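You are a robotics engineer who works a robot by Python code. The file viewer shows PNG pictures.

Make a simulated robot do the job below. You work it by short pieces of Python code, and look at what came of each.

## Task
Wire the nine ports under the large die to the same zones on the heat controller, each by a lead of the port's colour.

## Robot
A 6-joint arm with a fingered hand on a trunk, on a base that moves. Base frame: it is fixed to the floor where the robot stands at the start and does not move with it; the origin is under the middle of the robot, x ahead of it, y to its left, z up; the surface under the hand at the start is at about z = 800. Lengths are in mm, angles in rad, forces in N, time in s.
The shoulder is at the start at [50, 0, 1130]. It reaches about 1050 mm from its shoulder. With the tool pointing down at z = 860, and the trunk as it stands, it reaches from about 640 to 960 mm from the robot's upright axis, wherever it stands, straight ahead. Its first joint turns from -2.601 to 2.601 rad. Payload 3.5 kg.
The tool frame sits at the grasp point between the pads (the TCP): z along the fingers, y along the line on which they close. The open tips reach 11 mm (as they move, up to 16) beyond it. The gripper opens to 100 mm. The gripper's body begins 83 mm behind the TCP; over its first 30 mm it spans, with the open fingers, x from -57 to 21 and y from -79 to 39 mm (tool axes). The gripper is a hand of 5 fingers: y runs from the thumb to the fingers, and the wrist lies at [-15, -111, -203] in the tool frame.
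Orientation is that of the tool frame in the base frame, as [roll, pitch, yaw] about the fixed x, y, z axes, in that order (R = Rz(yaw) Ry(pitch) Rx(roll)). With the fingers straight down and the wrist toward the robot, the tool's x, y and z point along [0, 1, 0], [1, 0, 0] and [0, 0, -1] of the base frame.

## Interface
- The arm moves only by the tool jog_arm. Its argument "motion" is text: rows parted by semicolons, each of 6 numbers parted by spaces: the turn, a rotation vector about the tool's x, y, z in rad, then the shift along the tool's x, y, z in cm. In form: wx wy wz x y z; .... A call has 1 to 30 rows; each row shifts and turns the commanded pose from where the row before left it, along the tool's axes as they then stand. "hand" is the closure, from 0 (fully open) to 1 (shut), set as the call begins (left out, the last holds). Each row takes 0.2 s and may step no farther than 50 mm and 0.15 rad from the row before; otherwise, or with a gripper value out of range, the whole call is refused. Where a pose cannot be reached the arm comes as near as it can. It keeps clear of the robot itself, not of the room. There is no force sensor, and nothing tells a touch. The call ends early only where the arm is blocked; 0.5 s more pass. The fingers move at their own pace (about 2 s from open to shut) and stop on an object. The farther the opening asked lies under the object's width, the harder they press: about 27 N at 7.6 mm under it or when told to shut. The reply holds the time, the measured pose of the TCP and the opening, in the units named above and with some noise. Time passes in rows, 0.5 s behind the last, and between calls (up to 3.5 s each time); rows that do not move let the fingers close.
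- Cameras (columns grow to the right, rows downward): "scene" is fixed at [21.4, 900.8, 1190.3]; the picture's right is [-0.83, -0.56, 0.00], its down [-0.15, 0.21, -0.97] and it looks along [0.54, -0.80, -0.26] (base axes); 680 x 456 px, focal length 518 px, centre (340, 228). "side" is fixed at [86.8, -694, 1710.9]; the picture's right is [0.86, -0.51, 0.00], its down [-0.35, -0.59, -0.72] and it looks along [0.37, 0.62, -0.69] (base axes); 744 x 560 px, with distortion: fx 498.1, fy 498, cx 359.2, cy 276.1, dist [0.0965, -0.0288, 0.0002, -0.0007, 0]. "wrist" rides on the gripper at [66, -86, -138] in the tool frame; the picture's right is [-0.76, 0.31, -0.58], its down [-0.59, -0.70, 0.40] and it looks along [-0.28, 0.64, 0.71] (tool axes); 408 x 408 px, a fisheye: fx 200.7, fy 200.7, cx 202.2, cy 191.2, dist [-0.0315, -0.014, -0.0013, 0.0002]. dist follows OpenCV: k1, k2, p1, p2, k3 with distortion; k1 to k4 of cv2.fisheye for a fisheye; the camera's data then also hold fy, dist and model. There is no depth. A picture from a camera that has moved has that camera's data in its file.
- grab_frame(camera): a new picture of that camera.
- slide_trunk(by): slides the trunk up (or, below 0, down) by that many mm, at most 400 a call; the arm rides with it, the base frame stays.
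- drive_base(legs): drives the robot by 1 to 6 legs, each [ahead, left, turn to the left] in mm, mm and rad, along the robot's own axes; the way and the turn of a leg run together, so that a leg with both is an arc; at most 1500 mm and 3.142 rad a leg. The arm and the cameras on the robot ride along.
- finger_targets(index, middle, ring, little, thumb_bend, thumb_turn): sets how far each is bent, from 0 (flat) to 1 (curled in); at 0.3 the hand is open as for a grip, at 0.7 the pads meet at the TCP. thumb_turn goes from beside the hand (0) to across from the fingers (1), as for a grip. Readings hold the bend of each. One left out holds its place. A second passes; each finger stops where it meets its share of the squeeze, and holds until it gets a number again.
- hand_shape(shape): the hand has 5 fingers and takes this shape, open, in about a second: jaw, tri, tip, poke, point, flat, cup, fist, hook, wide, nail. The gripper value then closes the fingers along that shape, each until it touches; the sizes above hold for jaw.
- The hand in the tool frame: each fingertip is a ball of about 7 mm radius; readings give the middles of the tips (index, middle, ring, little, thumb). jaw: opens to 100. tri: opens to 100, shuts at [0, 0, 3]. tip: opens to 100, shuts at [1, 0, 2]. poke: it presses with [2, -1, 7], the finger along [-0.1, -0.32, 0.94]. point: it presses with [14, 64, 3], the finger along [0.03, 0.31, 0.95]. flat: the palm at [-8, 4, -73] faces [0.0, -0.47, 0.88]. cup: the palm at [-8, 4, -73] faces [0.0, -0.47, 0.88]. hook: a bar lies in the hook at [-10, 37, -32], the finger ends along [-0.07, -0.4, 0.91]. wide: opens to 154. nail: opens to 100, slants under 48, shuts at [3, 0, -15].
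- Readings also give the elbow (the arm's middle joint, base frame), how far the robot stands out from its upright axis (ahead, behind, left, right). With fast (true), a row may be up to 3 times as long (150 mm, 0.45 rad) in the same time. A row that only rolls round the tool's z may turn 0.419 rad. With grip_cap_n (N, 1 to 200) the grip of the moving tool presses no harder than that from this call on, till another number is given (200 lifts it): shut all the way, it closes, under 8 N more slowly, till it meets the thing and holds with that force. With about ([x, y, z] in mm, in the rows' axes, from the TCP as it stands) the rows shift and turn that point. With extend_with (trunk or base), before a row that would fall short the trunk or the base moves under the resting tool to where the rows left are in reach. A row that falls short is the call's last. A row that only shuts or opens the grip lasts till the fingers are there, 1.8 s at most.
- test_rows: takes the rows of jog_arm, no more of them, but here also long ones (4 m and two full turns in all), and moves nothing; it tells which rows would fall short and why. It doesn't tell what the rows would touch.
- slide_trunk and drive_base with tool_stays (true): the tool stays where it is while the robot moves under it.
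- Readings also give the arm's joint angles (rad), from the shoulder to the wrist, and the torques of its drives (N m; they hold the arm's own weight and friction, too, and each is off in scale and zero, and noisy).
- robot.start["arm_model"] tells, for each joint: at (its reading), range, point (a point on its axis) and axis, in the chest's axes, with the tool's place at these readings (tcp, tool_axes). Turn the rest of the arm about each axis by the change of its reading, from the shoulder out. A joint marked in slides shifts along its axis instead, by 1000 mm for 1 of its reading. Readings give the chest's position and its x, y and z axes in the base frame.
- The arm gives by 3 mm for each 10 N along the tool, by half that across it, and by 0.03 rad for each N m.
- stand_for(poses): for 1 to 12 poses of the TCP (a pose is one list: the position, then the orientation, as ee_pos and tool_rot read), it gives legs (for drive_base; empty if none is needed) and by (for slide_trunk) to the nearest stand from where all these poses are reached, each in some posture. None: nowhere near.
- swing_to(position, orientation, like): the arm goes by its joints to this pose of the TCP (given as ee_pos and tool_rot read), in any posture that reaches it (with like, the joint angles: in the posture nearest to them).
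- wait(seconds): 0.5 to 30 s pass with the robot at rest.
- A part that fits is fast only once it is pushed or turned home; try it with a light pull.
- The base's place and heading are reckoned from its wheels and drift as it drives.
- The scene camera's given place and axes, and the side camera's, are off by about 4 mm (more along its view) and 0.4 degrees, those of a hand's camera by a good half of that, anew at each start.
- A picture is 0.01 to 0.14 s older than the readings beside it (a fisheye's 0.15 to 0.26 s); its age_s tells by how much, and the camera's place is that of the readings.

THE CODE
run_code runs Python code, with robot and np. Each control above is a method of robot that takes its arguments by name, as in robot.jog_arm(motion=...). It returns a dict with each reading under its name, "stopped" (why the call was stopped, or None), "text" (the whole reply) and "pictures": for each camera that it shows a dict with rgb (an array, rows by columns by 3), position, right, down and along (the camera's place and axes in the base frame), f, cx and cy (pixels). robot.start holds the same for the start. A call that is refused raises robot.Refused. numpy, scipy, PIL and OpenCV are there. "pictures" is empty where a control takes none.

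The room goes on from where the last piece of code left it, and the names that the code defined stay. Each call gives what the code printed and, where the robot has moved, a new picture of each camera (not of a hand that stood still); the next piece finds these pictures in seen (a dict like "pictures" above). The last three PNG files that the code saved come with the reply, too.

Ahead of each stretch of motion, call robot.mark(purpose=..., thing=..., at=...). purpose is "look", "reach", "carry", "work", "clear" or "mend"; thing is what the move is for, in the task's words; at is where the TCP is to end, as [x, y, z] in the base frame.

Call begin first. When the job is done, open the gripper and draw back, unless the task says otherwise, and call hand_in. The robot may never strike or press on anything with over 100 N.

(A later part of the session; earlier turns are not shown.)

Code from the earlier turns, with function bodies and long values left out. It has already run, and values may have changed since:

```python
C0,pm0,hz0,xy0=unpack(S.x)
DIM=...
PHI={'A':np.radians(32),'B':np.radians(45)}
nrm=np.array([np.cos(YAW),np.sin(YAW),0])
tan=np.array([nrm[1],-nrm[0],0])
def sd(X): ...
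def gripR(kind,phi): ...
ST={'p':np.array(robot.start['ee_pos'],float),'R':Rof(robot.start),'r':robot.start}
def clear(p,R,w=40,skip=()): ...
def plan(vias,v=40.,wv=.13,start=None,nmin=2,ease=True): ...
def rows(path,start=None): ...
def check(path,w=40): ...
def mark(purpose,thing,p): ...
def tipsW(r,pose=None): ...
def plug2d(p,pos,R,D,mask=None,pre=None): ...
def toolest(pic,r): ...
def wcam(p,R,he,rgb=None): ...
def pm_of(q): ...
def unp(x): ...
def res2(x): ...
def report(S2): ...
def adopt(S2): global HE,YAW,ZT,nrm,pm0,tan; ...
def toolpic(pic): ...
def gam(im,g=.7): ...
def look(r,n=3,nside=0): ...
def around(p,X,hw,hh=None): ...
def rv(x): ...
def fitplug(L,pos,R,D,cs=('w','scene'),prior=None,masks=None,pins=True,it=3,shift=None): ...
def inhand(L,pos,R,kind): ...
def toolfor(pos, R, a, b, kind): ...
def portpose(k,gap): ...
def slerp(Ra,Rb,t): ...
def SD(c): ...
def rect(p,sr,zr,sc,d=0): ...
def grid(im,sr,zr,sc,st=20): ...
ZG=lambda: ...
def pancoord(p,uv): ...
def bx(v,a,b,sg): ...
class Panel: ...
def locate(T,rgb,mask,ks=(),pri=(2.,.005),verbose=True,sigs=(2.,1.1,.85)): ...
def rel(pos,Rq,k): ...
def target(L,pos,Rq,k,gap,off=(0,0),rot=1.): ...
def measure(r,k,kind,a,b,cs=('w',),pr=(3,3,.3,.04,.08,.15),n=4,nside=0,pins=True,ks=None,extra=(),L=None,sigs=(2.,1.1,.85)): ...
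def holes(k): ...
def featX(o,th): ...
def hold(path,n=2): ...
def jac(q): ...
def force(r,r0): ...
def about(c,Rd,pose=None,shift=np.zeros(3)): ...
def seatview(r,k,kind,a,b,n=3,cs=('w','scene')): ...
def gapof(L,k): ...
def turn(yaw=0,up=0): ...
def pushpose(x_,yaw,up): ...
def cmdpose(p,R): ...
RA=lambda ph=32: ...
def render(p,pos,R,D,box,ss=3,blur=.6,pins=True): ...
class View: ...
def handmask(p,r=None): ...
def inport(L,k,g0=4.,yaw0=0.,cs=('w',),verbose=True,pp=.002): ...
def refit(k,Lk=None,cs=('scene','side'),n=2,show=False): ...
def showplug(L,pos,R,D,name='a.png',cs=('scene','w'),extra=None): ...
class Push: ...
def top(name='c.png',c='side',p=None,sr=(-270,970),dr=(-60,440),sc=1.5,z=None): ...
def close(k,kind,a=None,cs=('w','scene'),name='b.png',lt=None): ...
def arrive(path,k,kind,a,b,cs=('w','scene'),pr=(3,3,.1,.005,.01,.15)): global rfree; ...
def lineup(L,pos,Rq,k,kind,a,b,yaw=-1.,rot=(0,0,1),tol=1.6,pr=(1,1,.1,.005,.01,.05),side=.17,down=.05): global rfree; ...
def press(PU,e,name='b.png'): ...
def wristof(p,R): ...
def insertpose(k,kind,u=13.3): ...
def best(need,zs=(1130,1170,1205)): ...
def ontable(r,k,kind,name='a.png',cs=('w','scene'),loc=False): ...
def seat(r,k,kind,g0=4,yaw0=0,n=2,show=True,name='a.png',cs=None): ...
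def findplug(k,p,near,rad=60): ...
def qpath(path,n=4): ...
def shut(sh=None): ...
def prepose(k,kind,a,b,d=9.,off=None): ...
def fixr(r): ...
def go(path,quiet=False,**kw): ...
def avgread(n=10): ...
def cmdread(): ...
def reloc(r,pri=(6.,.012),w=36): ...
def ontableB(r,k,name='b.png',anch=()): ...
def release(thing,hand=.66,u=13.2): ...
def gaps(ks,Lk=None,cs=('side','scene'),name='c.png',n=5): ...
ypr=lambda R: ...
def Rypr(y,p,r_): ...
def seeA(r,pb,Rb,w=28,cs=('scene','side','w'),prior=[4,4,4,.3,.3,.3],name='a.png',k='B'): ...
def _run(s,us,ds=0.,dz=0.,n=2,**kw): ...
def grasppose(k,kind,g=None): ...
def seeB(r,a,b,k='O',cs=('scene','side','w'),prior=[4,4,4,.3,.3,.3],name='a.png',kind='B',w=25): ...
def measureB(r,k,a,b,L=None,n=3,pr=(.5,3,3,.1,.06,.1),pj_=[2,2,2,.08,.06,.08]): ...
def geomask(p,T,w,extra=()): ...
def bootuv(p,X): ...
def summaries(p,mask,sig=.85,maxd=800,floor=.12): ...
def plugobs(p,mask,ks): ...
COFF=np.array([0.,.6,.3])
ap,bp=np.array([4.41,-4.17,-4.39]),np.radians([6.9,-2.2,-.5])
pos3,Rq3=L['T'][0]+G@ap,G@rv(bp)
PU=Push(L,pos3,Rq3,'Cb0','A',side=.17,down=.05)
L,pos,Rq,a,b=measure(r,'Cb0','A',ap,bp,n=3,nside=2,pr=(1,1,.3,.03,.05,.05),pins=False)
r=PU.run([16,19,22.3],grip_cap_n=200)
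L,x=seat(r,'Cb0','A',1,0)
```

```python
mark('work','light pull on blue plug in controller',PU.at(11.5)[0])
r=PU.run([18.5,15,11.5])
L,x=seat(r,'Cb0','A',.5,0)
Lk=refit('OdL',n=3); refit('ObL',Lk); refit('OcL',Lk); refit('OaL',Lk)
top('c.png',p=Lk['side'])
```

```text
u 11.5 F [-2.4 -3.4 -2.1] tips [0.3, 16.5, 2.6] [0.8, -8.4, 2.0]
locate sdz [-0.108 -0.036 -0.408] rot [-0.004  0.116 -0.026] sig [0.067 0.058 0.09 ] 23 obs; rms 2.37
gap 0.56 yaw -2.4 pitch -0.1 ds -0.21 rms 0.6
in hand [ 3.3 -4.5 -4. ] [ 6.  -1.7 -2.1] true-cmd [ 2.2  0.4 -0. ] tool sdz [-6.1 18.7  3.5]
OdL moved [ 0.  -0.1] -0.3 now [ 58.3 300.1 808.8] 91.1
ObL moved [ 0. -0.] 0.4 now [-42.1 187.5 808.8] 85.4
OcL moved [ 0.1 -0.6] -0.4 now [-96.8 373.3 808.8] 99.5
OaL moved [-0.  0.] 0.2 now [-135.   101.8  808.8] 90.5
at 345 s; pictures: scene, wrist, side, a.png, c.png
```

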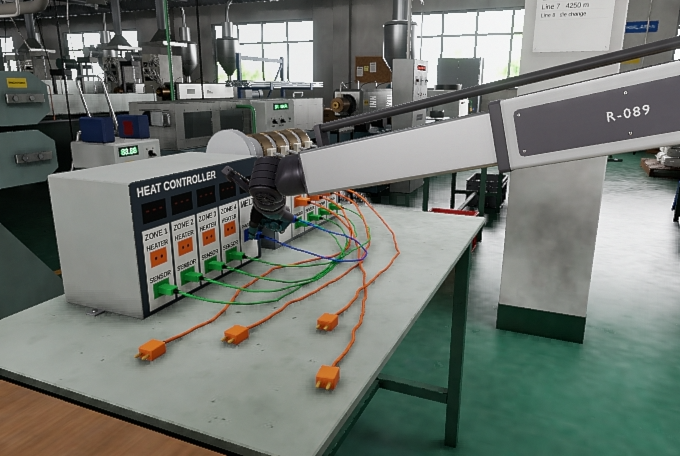

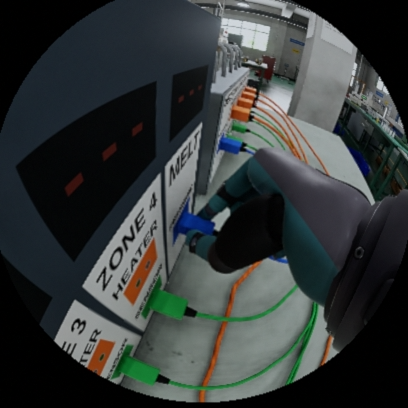

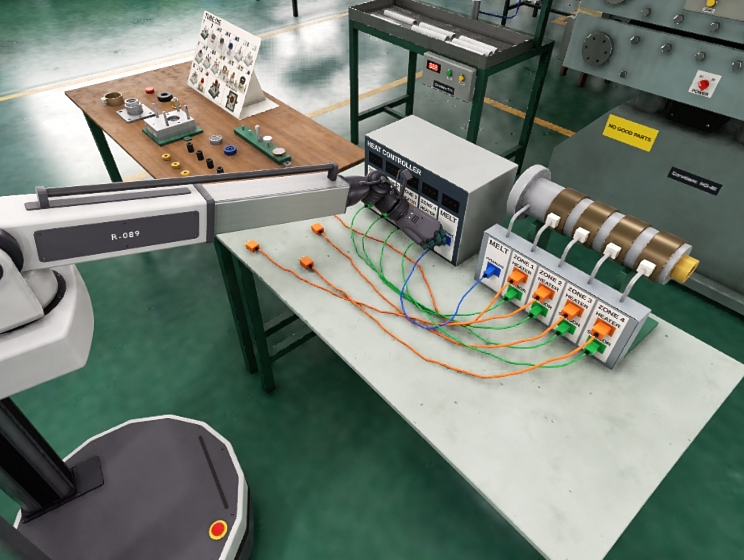

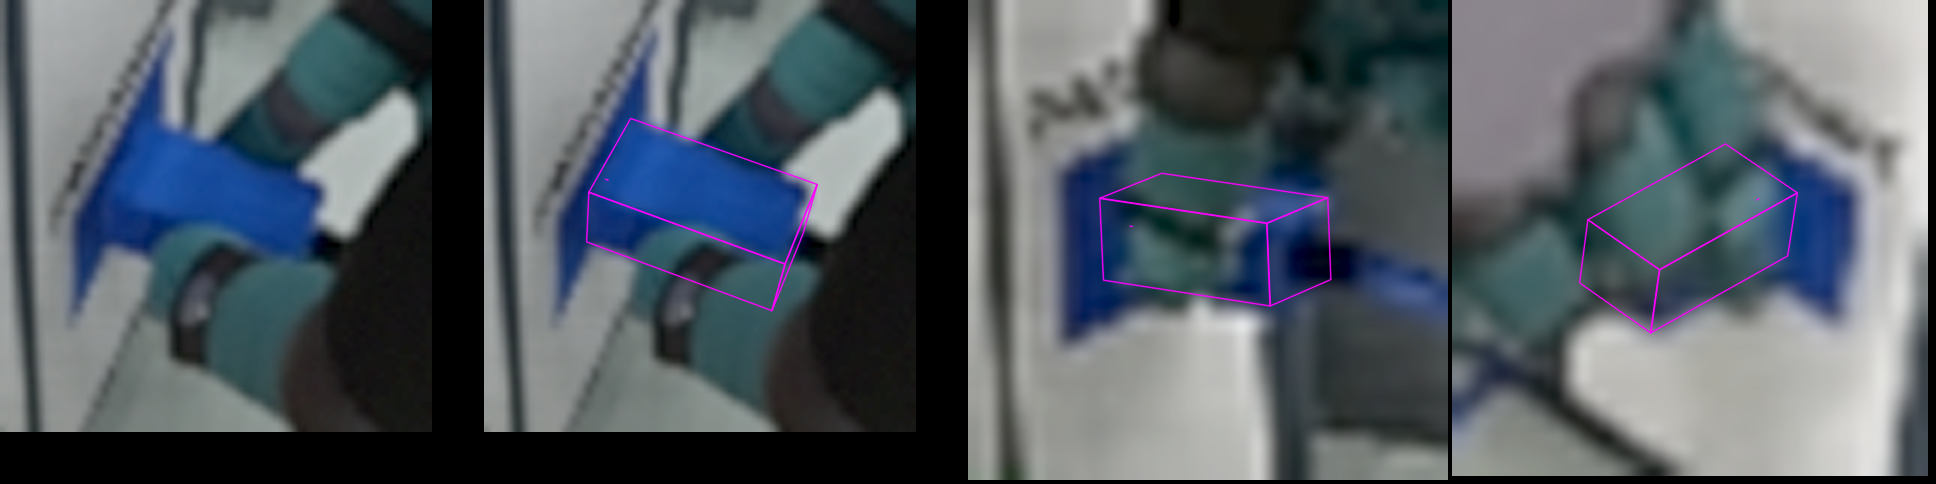

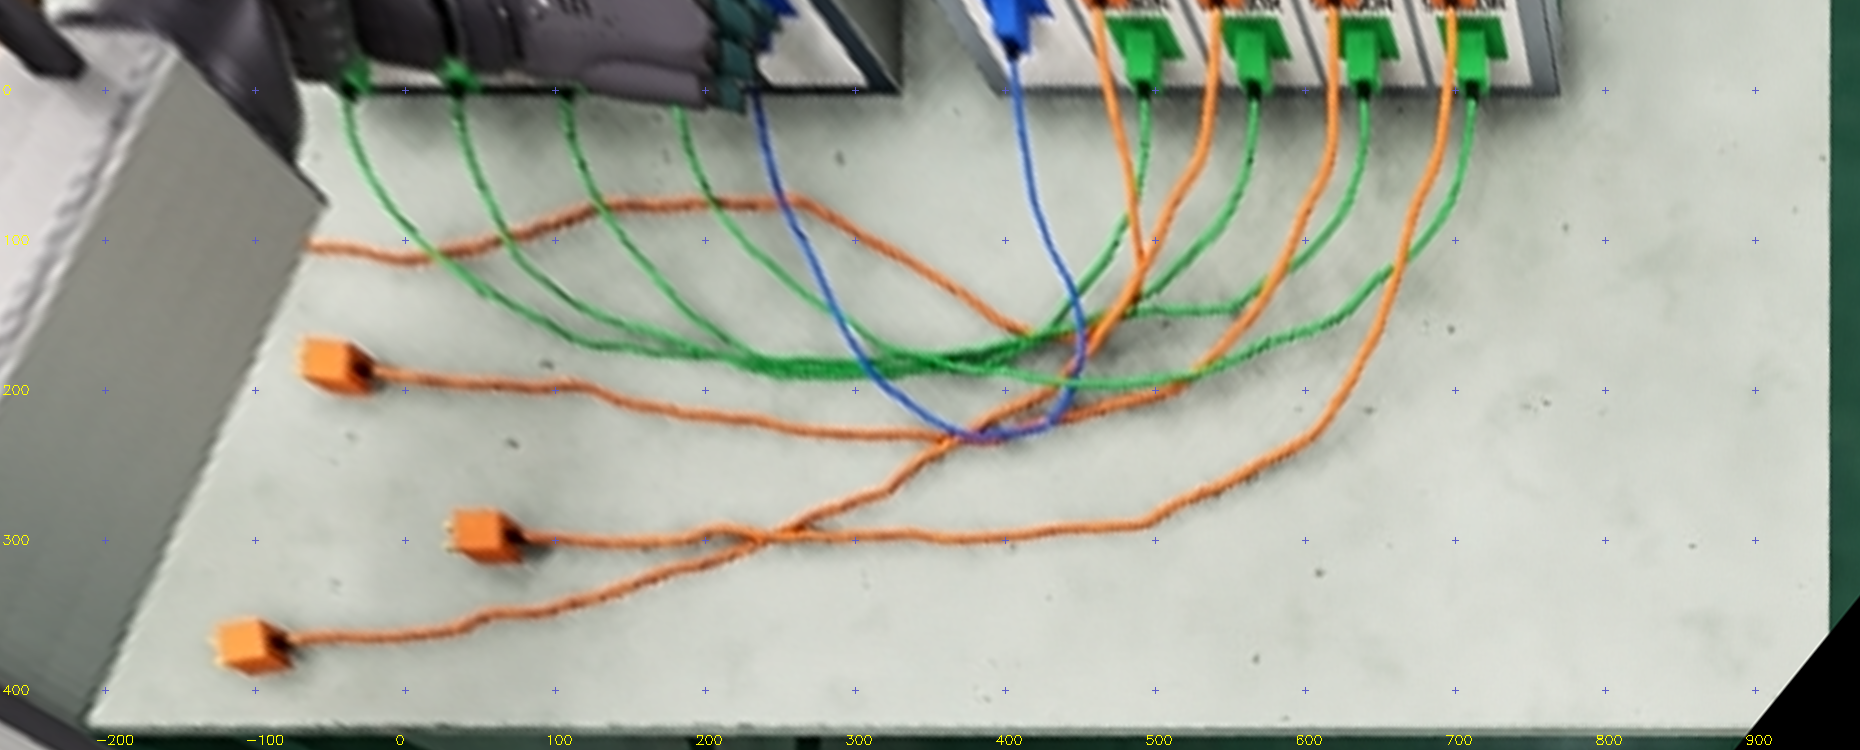

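```python
def topick(k,u,mid,thing_from,thing_to,hand=.59,w=44,zoff=0.):
    global r
    gp,gR=grasppose(k,'A'); gp=gp-COFF+[0,0,zoff]
    st=PU.at(u); c0=sd(st[0])
    path=plan([(SD(c0+[1,25,20]),st[1]),(SD(mid),slerp(st[1],gR,.55)),(gp+[0,0,30],gR),(gp+[0,0,9],gR)],start=st)+[(gp+[0,0,3],gR),(gp,gR)]
    m={}
    for i,(p,R) in enumerate(path):
        for kk,v in clear(p,R,w).items():
            if kk not in m or v[0]<m[kk][0]: m[kk]=v+(i,)
    print(m); print([sd(p).round(0) for p,_ in path])
    assert robot.test_rows(motion=rows([st]+path))['text'].startswith('every row') and m['ctl'][0]>12
    r=release(thing_from,hand=hand,u=u); print(r['fingertips'][0],r['fingertips'][4])
    mark('reach',thing_to,gp)
    r=go(hold(path))
    return ontable(r,k,'A',loc=True)
COFF=np.array([-.5,0,0.])
L,a,b=topick('OdL',14.,[165,190,903],'blue plug in controller melt pressure port','orange lead of zone 4, controller end')
```

```text
{'ctl': (23.8, 4, 0), 'diebox': (85.8, 5, 0), 'die': (108.1, 4, 0), 'cond': (136.2, 6, 0), 'table': (3.6, 0, 17)}
[array([274.,  33., 886.]), array([270.,  69., 896.]), array([255.,  98., 899.]), array([239., 117., 901.]), array([224., 133., 902.]), array([208., 147., 902.]), array([192., 162., 903.]), array([175., 178., 903.]), array([159., 198., 903.]), array([141., 217., 900.]), array([123., 237., 895.]), array([105., 256., 888.]), array([ 87., 275., 878.]), array([ 68., 294., 860.]), array([ 63., 299., 834.]), array([ 63., 299., 822.]), array([ 63., 299., 816.]), array([ 63., 299., 813.])]
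[-0.1, 26.3, 3.7] [0.8, -18.3, 3.3]
t 350.0 stopped None ee [np.float64(482.4), np.float64(247.4), np.float64(815.1)] w 43.4 q [0.077, 1.138, 0.0, 0.077, 0.97, -0.798, -0.653] chest [-157.2, 143.3, 1206.2]
  tips [[1.2, 28.1, 4.5], [-8.7, -12.1, -33.4], [-22.8, -17.5, -40.6], [-33.2, -15.7, -47.9], [0.2, -27.9, 3.4]] bend [0.52, 0.91, 0.94, 0.96, 0.53, 1.0] tau [-0.19, 13.86, 0.84, -10.4, 0.74, -0.13, 0.28]
  meas-cmd [ 0.7 -0.9  1.7] rot deg [ 0.12 -0.15 -0.01]
locate sdz [-1.32   0.753  0.647] rot [ 0.011  0.064 -0.182] sig [0.283 0.477 0.683] 32 obs; rms 0.54
true-cmd [-0.5  1.   1.5]
plug in grip frame [ 3.3 -0.6 -6.1] [-0.1  0.   0. ] | free depth [ 3.3 -0.6 -6.1] | vs known [-0.7 -1.1] -0.2
at 350 s; pictures: scene, wrist, side, a.png
```

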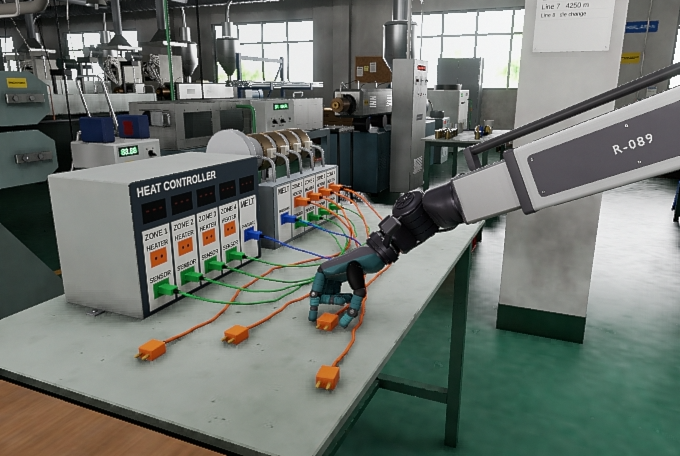

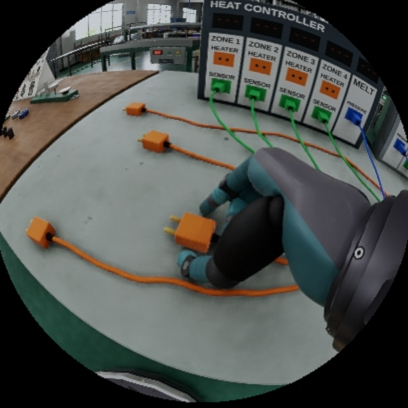

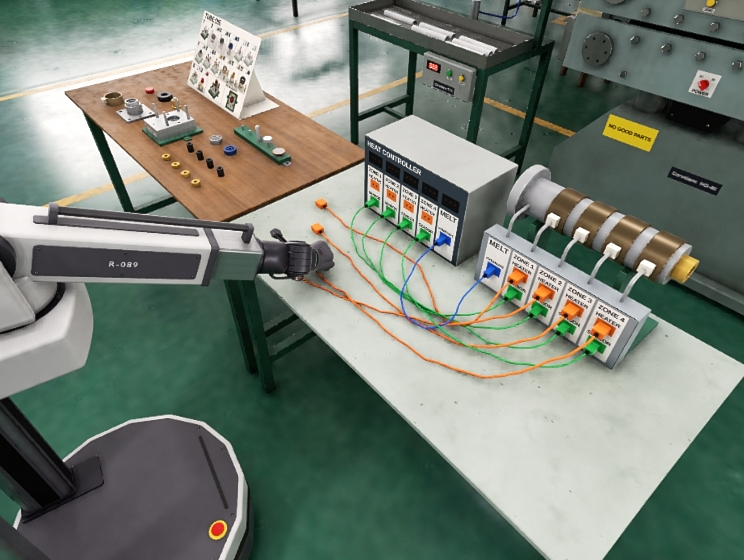

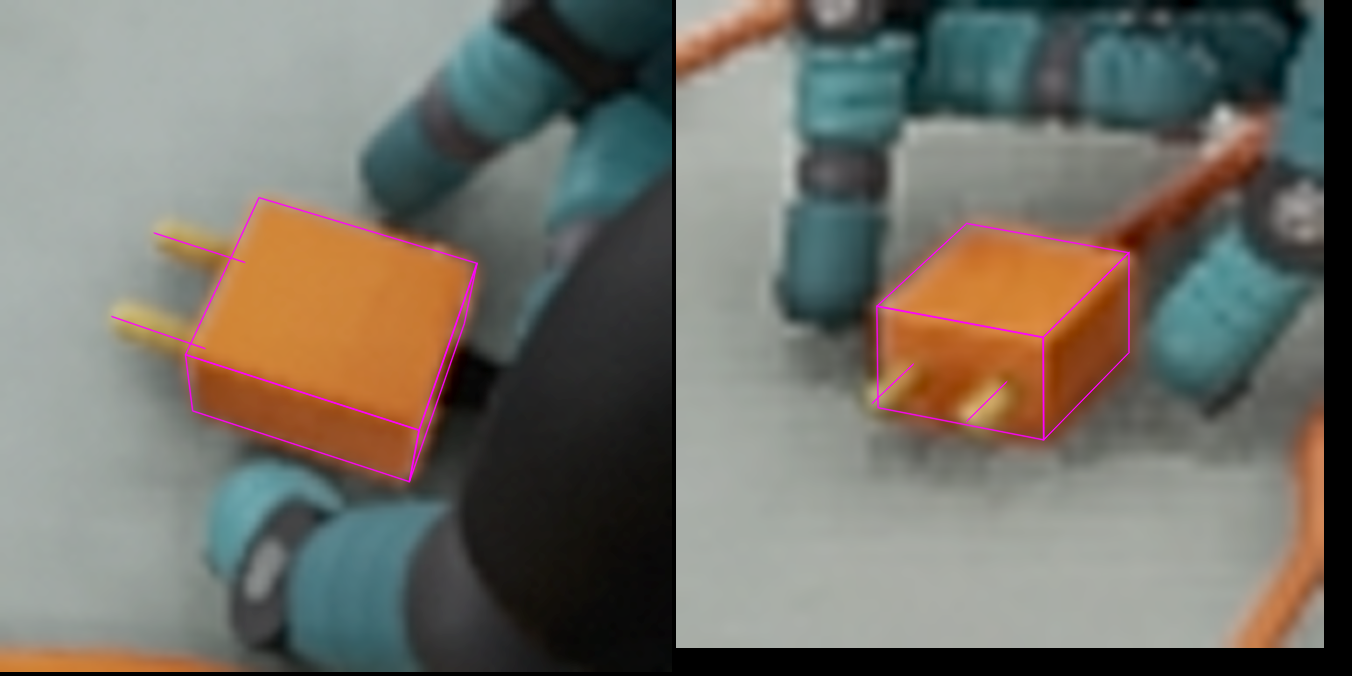

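```python
def pinch(k,a,want=(4.8,-.5,-4.3)):
    global r
    G=ST['R']@gripR('A',PHI['A']).T; e=np.array(a)-want; e=e*(np.abs(e)>.9)
    r=go([(ST['p']+G@e,ST['R'])]*(6 if e.any() else 2),hand=1.,quiet=True); print(e.round(1),r['fingertips'][0],r['fingertips'][4])
    return ontable(r,k,'A',loc=True)
L,a,b=pinch('OdL',a)
```

```text
[-1.5 -0.  -1.8] [0.6, 16.7, 1.8] [1.0, -18.4, 2.3]
locate sdz [-0.494  0.566  0.576] rot [-0.019  0.076 -0.195] sig [0.291 0.479 0.692] 32 obs; rms 0.58
true-cmd [-1.   0.9  0.4]
plug in grip frame [ 4.8 -0.3 -3.2] [-0.1  0.   3.5] | free depth [ 4.8 -0.3 -3.2] | vs known [-0.8 -0.3] 3.3
at 352 s; pictures: scene, wrist, side, a.png
```

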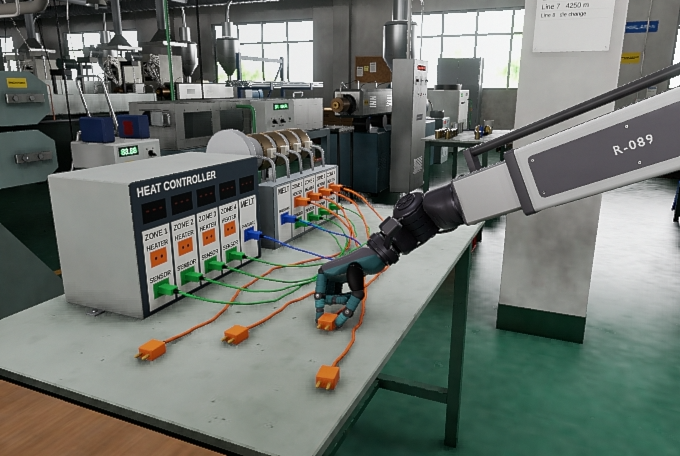

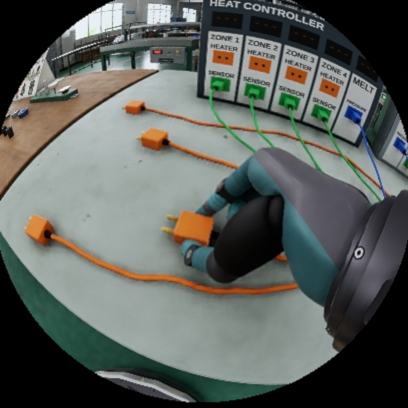

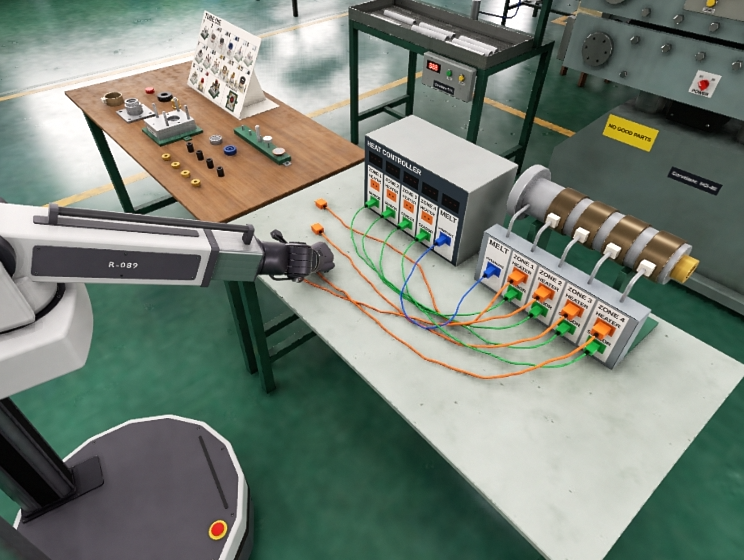

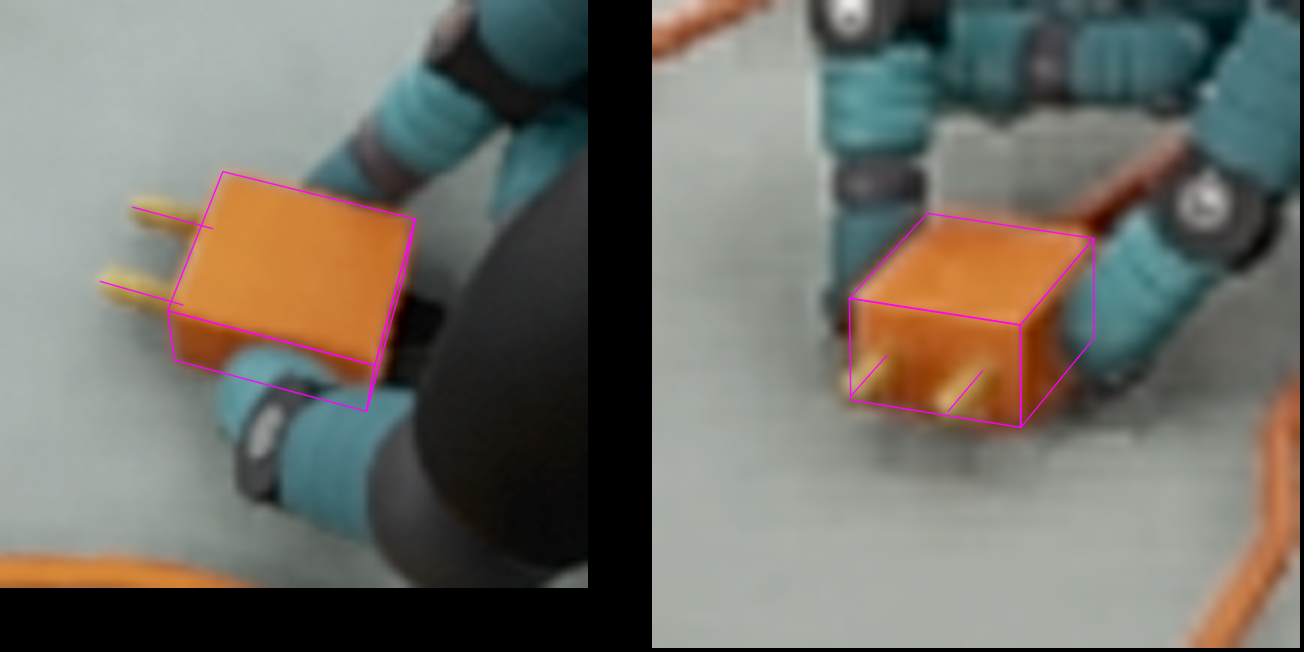

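```python
def carry(k,aw,bw,mid,thing,off=(0.,.3,-.3),d=7,lift=25):
    global r
    pe,Re=prepose(k,'A',aw,bw,d=d,off=np.array(off)); p0,R0=ST['p'],ST['R']
    path=plan([(p0+[0,0,lift]+nrm*2,R0),(SD(mid),slerp(R0,Re,.62)),(pe-nrm*24+[0,0,1],Re),(pe-nrm*4,Re)])+[(pe,Re)]
    print([sd(p).round(0) for p,_ in path]); assert check(path,w=18)
    mark('carry',thing,pe)
    r,L,pos,Rq,a,b=arrive(path,k,'A',aw,bw,pr=(3,3,.5,.03,.06,.15)); return L,pos,Rq,a,b
L,pos,Rq,a,b=carry('Co4',np.array([4.8,0,-3.3]),np.radians([0,0,2.]),[150,195,895],'orange lead to controller zone 4 heater port')
```

```text
[array([ 65., 298., 831.]), array([ 72., 285., 860.]), array([ 83., 273., 870.]), array([ 93., 262., 877.]), array([104., 251., 882.]), array([115., 240., 886.]), array([126., 227., 889.]), array([137., 214., 892.]), array([148., 198., 895.]), array([160., 181., 897.]), array([172., 163., 899.]), array([185., 143., 901.]), array([197., 119., 902.]), array([208.,  83., 904.]), array([210.,  56., 904.]), array([210.,  44., 903.]), array([210.,  40., 903.])]
17 rows; clearance {'ctl': (31.2, 0, 16), 'table': (21.5, 0, 0)} every row is in reach
w 25.2 tips [-0.4, 15.7, 3.0] [1.6, -18.9, 2.3] q [-0.131, 1.377, 0.0, 0.269, -0.815, -0.963, 2.112]
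locate sdz [ 0.748  0.066 -0.568] rot [ 0.011  0.094 -0.246] sig [0.054 0.052 0.087] 28 obs; rms 1.44
in hand [ 4.09  0.86 -3.34] [ 2.9 -2.4  0.9] sig [0.07 0.15 0.24 0.01 0.01 0.  ]
pin tip ds 1.60 d 9.02 dz 1.13; roll/pitch/yaw [ 2.9 -2.6 -1.5]
free: pin tip ds 1.59 d 9.03 dz 1.18; roll/pitch/yaw [ 2.8 -2.6 -1.4] [0.055 0.116 0.162 0.006 0.006 0.004]
true-cmd [-0.989 -1.629 -0.368]
at 356 s; pictures: scene, wrist, side, a.png
```

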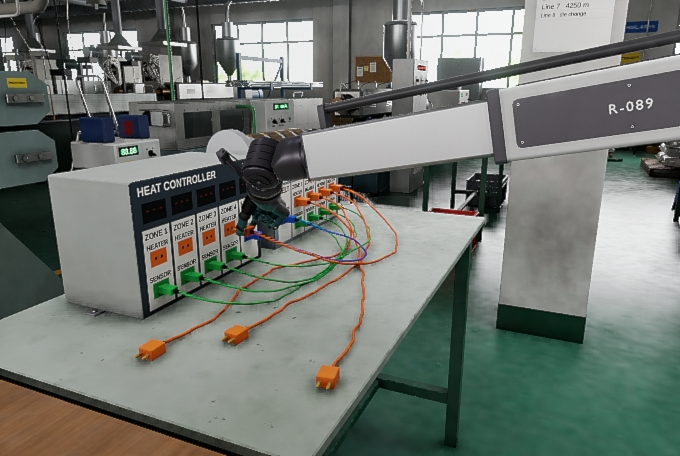

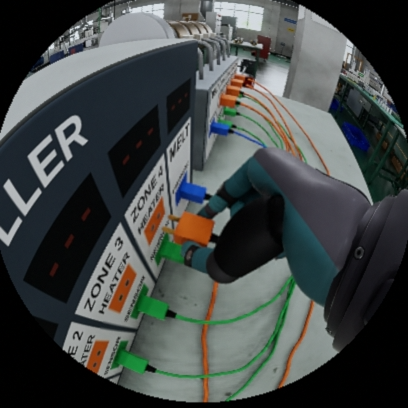

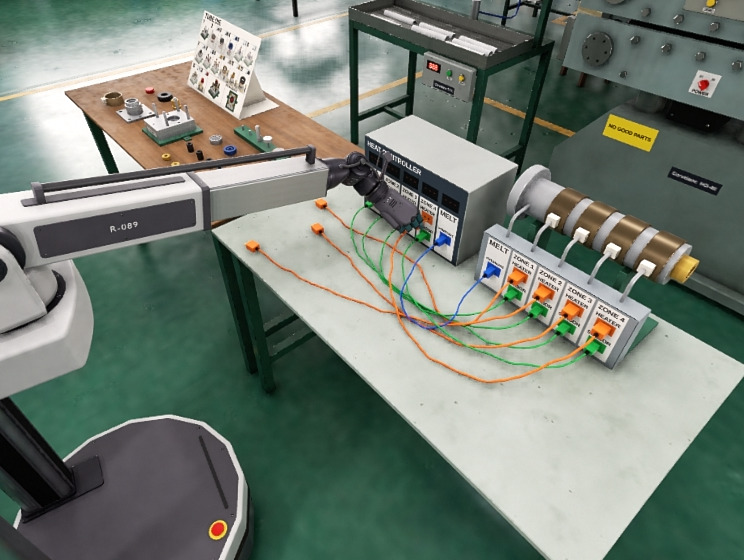

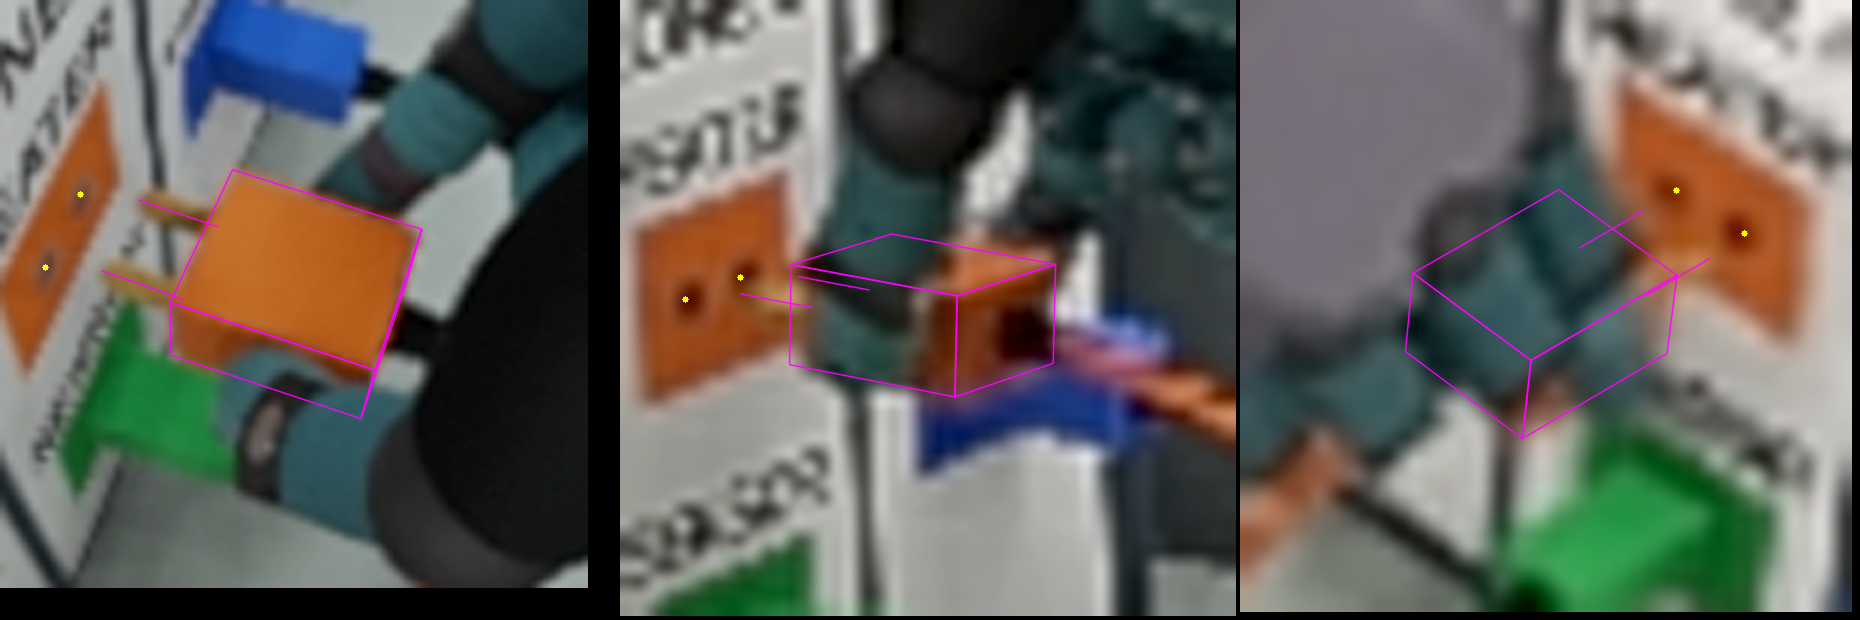

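```python
mark('work','press orange plug into controller zone 4 port',pm0['Co4']-nrm*12+[0,0,3])
PU,L,e,a,b=lineup(L,pos,Rq,'Co4','A',a,b,yaw=-.7,rot=(.8,.8,1),pr=(1,1,.2,.02,.03,.05))
print(e); showplug(L,*L['plug'],DIM['O'],cs=('w','scene'),extra=holes('Co4'))
```

```text
locate sdz [ 0.252 -0.41  -0.813] rot [-0.093 -0.073 -0.316] sig [0.052 0.051 0.092] 28 obs; rms 1.14
in hand [ 4.01  0.93 -3.39] [ 3.3 -2.3  0.8] sig [0.06 0.12 0.16 0.01 0.01 0.  ]
pin tip ds -1.66 d 1.80 dz -0.88; roll/pitch/yaw [ 0.8 -0.2 -0.8]
true-cmd [-0.497  0.111 -1.032]
[-1.656  1.803 -0.878]
at 357 s; pictures: scene, wrist, side, a.png
```

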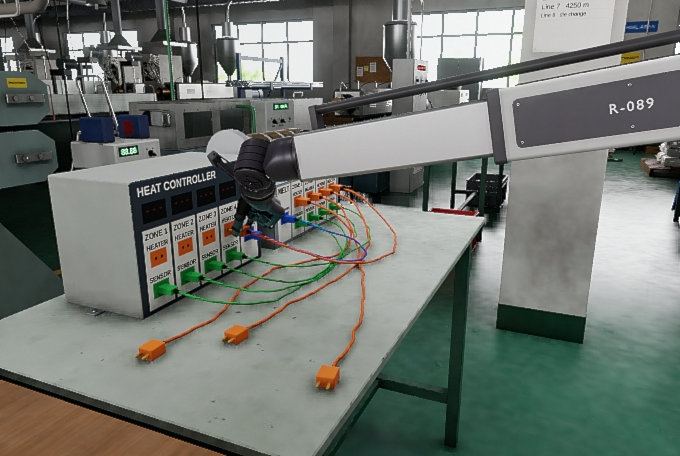

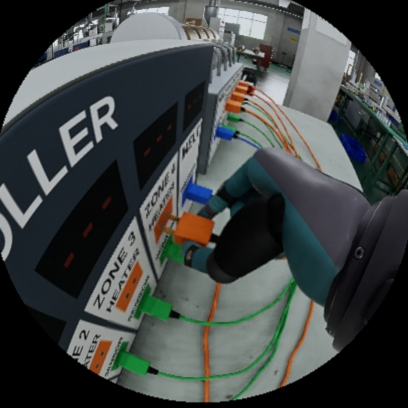

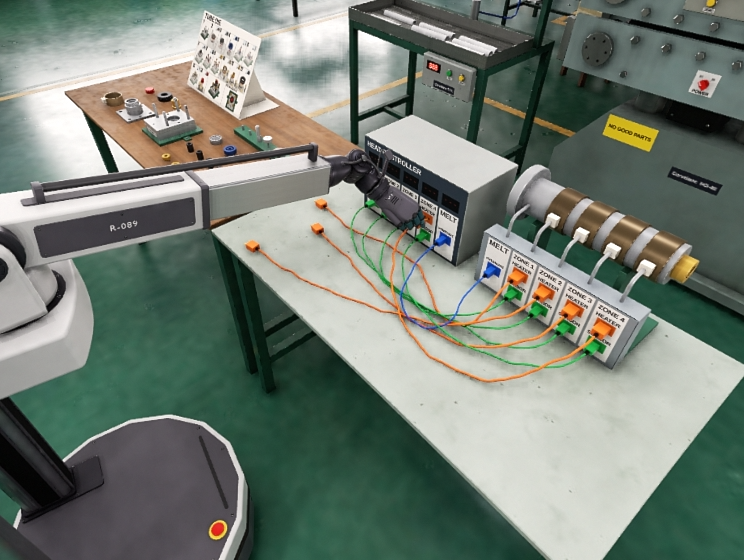

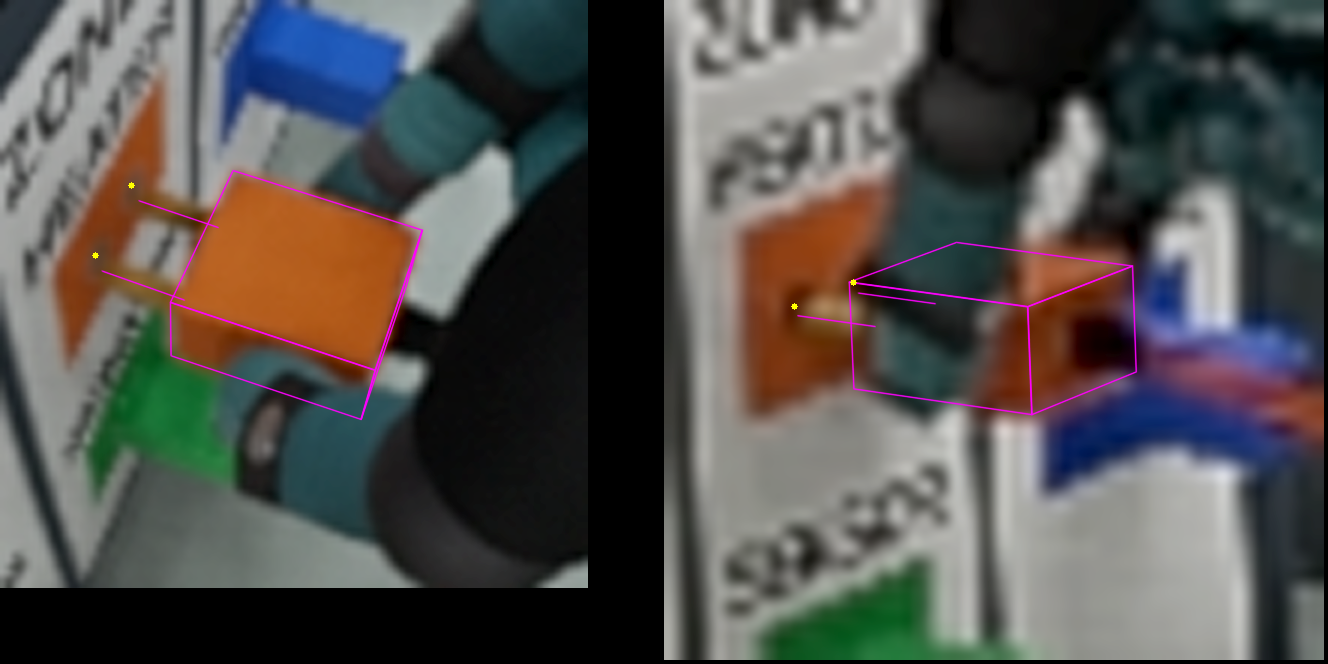

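```python
r,L,x,ok=press(PU,e); print(ok)
```

```text
u 13 F [-1.  10.4  1.5] tips [-0.4, 15.7, 3.0] [-0.2, -18.0, 2.2]
locate sdz [ 0.182 -0.439 -0.821] rot [ 0.002 -0.028 -0.179] sig [0.06  0.053 0.117] 26 obs; rms 2.57
gap 4.56 yaw 1.7 pitch -0.0 ds 0.02 rms 0.63
in hand [ 3.  -0.2 -4.6] [ 2.4 -2.3  3.3] true-cmd [-3.4 -2.1  0.7] tool sdz [ 0.2 22.2  4.7]
u 22 F [-2.4 17.   2.9] tips [0.3, 18.5, 4.0] [-1.6, -15.9, 1.1]
locate sdz [0.78  0.532 0.376] rot [-0.083  0.118 -0.21 ] sig [0.06  0.055 0.127] 24 obs; rms 1.17
gap 0.07 yaw 0.9 pitch -0.2 ds -0.26 rms 0.61
in hand [ 1.7 -1.  -4.3] [ 2.4 -2.6  2.9] true-cmd [-6.4 -3.4  0.7] tool sdz [-1.1 16.3  4.3]
u 10.5 F [-0.2 -4.1  0.3] tips [1.0, 16.4, 2.5] [0.6, -17.2, 1.6]
locate sdz [-0.276 -0.935 -0.23 ] rot [-0.031  0.07  -0.154] sig [0.06  0.054 0.121] 24 obs; rms 2.93
gap 0.03 yaw 1.0 pitch -0.0 ds -0.46 rms 0.62
in hand [ 4.1 -1.  -3.1] [ 2.5 -2.   2.4] true-cmd [ 2.2  0.4 -1. ] tool sdz [-1.3 18.7  3.2]
True
at 361 s; pictures: scene, wrist, side, b.png, a.png
```

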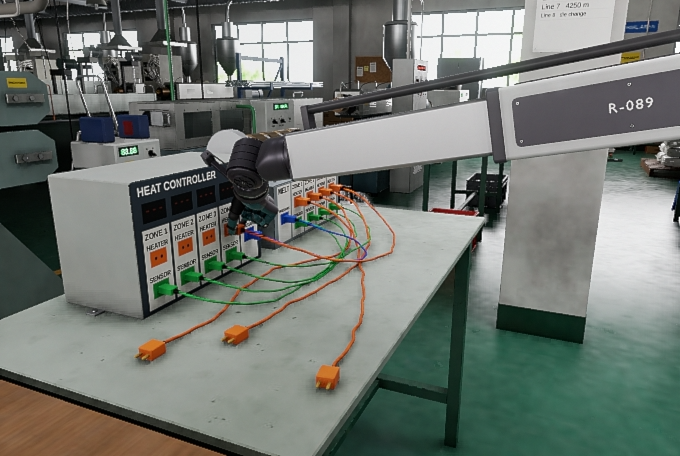

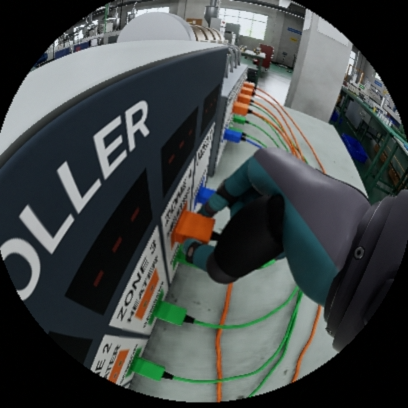

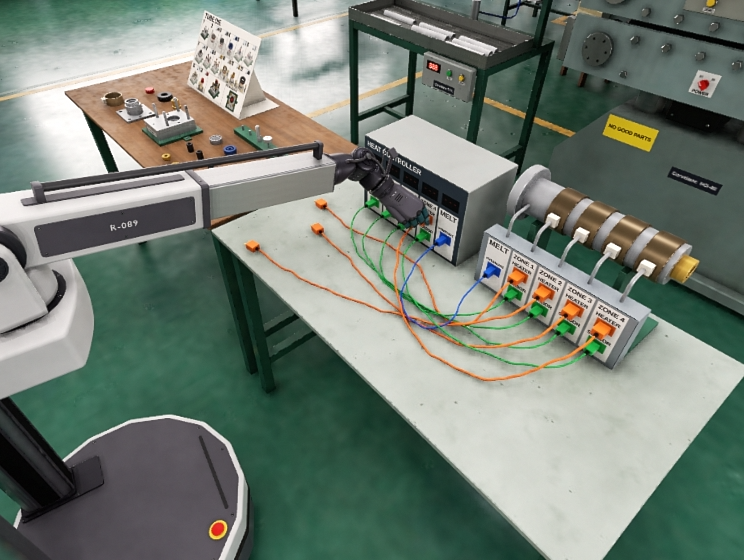

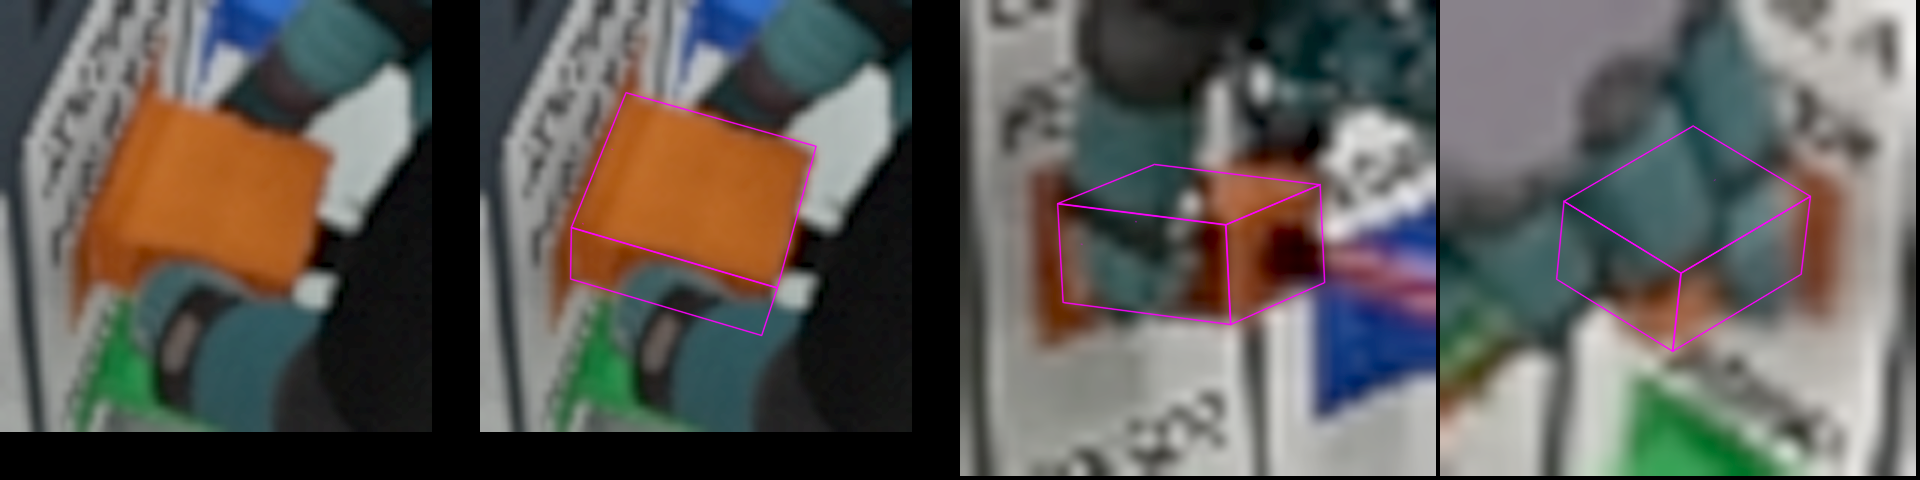

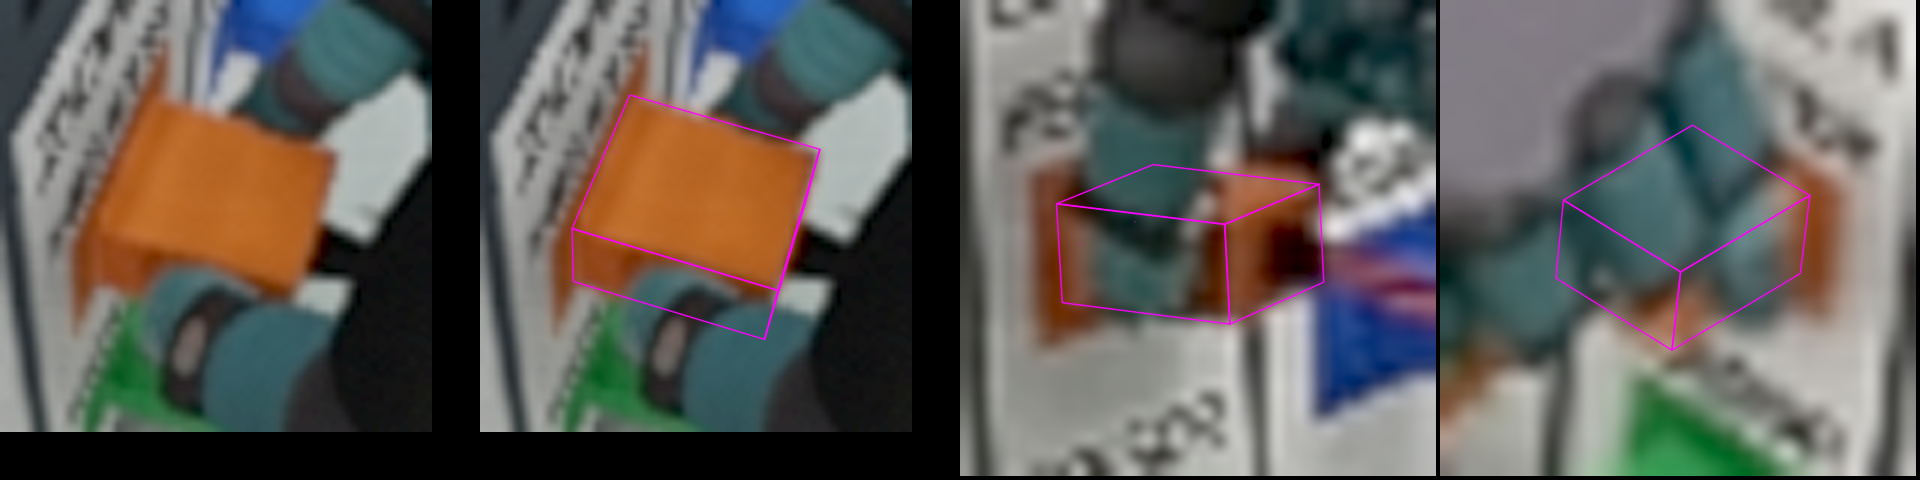

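```python
refit('ObL',n=3); COFF=np.array([-.6,.6,.8])
L,a,b=topick('ObL',13.2,[90,140,915],'orange plug in controller zone 4 port','orange lead of zone 3, controller end')
```

```text
ObL moved [0. 0.] -0.5 now [-42.1 187.4 808.8] 84.9
{'ctl': (23.0, 0, 0), 'diebox': (146.6, 5, 0), 'die': (158.5, 5, 0), 'cond': (189.4, 5, 0), 'table': (2.8, 0, 17)}
[array([209.,  32., 916.]), array([203.,  65., 923.]), array([187.,  85., 922.]), array([170.,  98., 921.]), array([153., 108., 920.]), array([136., 117., 919.]), array([118., 126., 918.]), array([100., 135., 916.]), array([ 80., 145., 914.]), array([ 59., 154., 909.]), array([ 37., 162., 902.]), array([ 14., 171., 893.]), array([ -9., 178., 880.]), array([-32., 186., 858.]), array([-36., 187., 833.]), array([-36., 187., 822.]), array([-36., 187., 816.]), array([-36., 187., 813.])]
[0.5, 27.6, 3.6] [0.9, -26.5, 2.1]
t 366.3 stopped None ee [np.float64(574.6), np.float64(364.8), np.float64(809.8)] w 42.6 q [-0.148, 1.192, 0.0, 0.155, 0.806, -0.592, -0.274] chest [-157.6, 144.0, 1206.5]
  tips [[0.1, 27.5, 4.3], [-8.1, -11.7, -31.6], [-23.8, -16.8, -41.0], [-32.0, -16.1, -48.9], [1.4, -27.3, 3.5]] bend [0.53, 0.91, 0.94, 0.96, 0.54, 1.0] tau [-1.05, 12.83, 0.77, -6.32, 0.09, -0.1, 0.11]
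  meas-cmd [ 0.2 -1.5 -2.8] rot deg [-0.16  0.21 -0.31]
locate sdz [ 0.737 -0.148  0.346] rot [-0.259  0.42  -0.326] sig [0.376 0.361 0.5  ] 22 obs; rms 0.66
true-cmd [ 0.4 -0.8 -0.7]
plug in grip frame [ 5.9  0.3 -3.2] [-0.4 -0.2  0.5] | free depth [ 5.9  0.3 -3.2] | vs known [-0.6 -0.9] 0.2
at 366 s; pictures: scene, wrist, side, a.png
```

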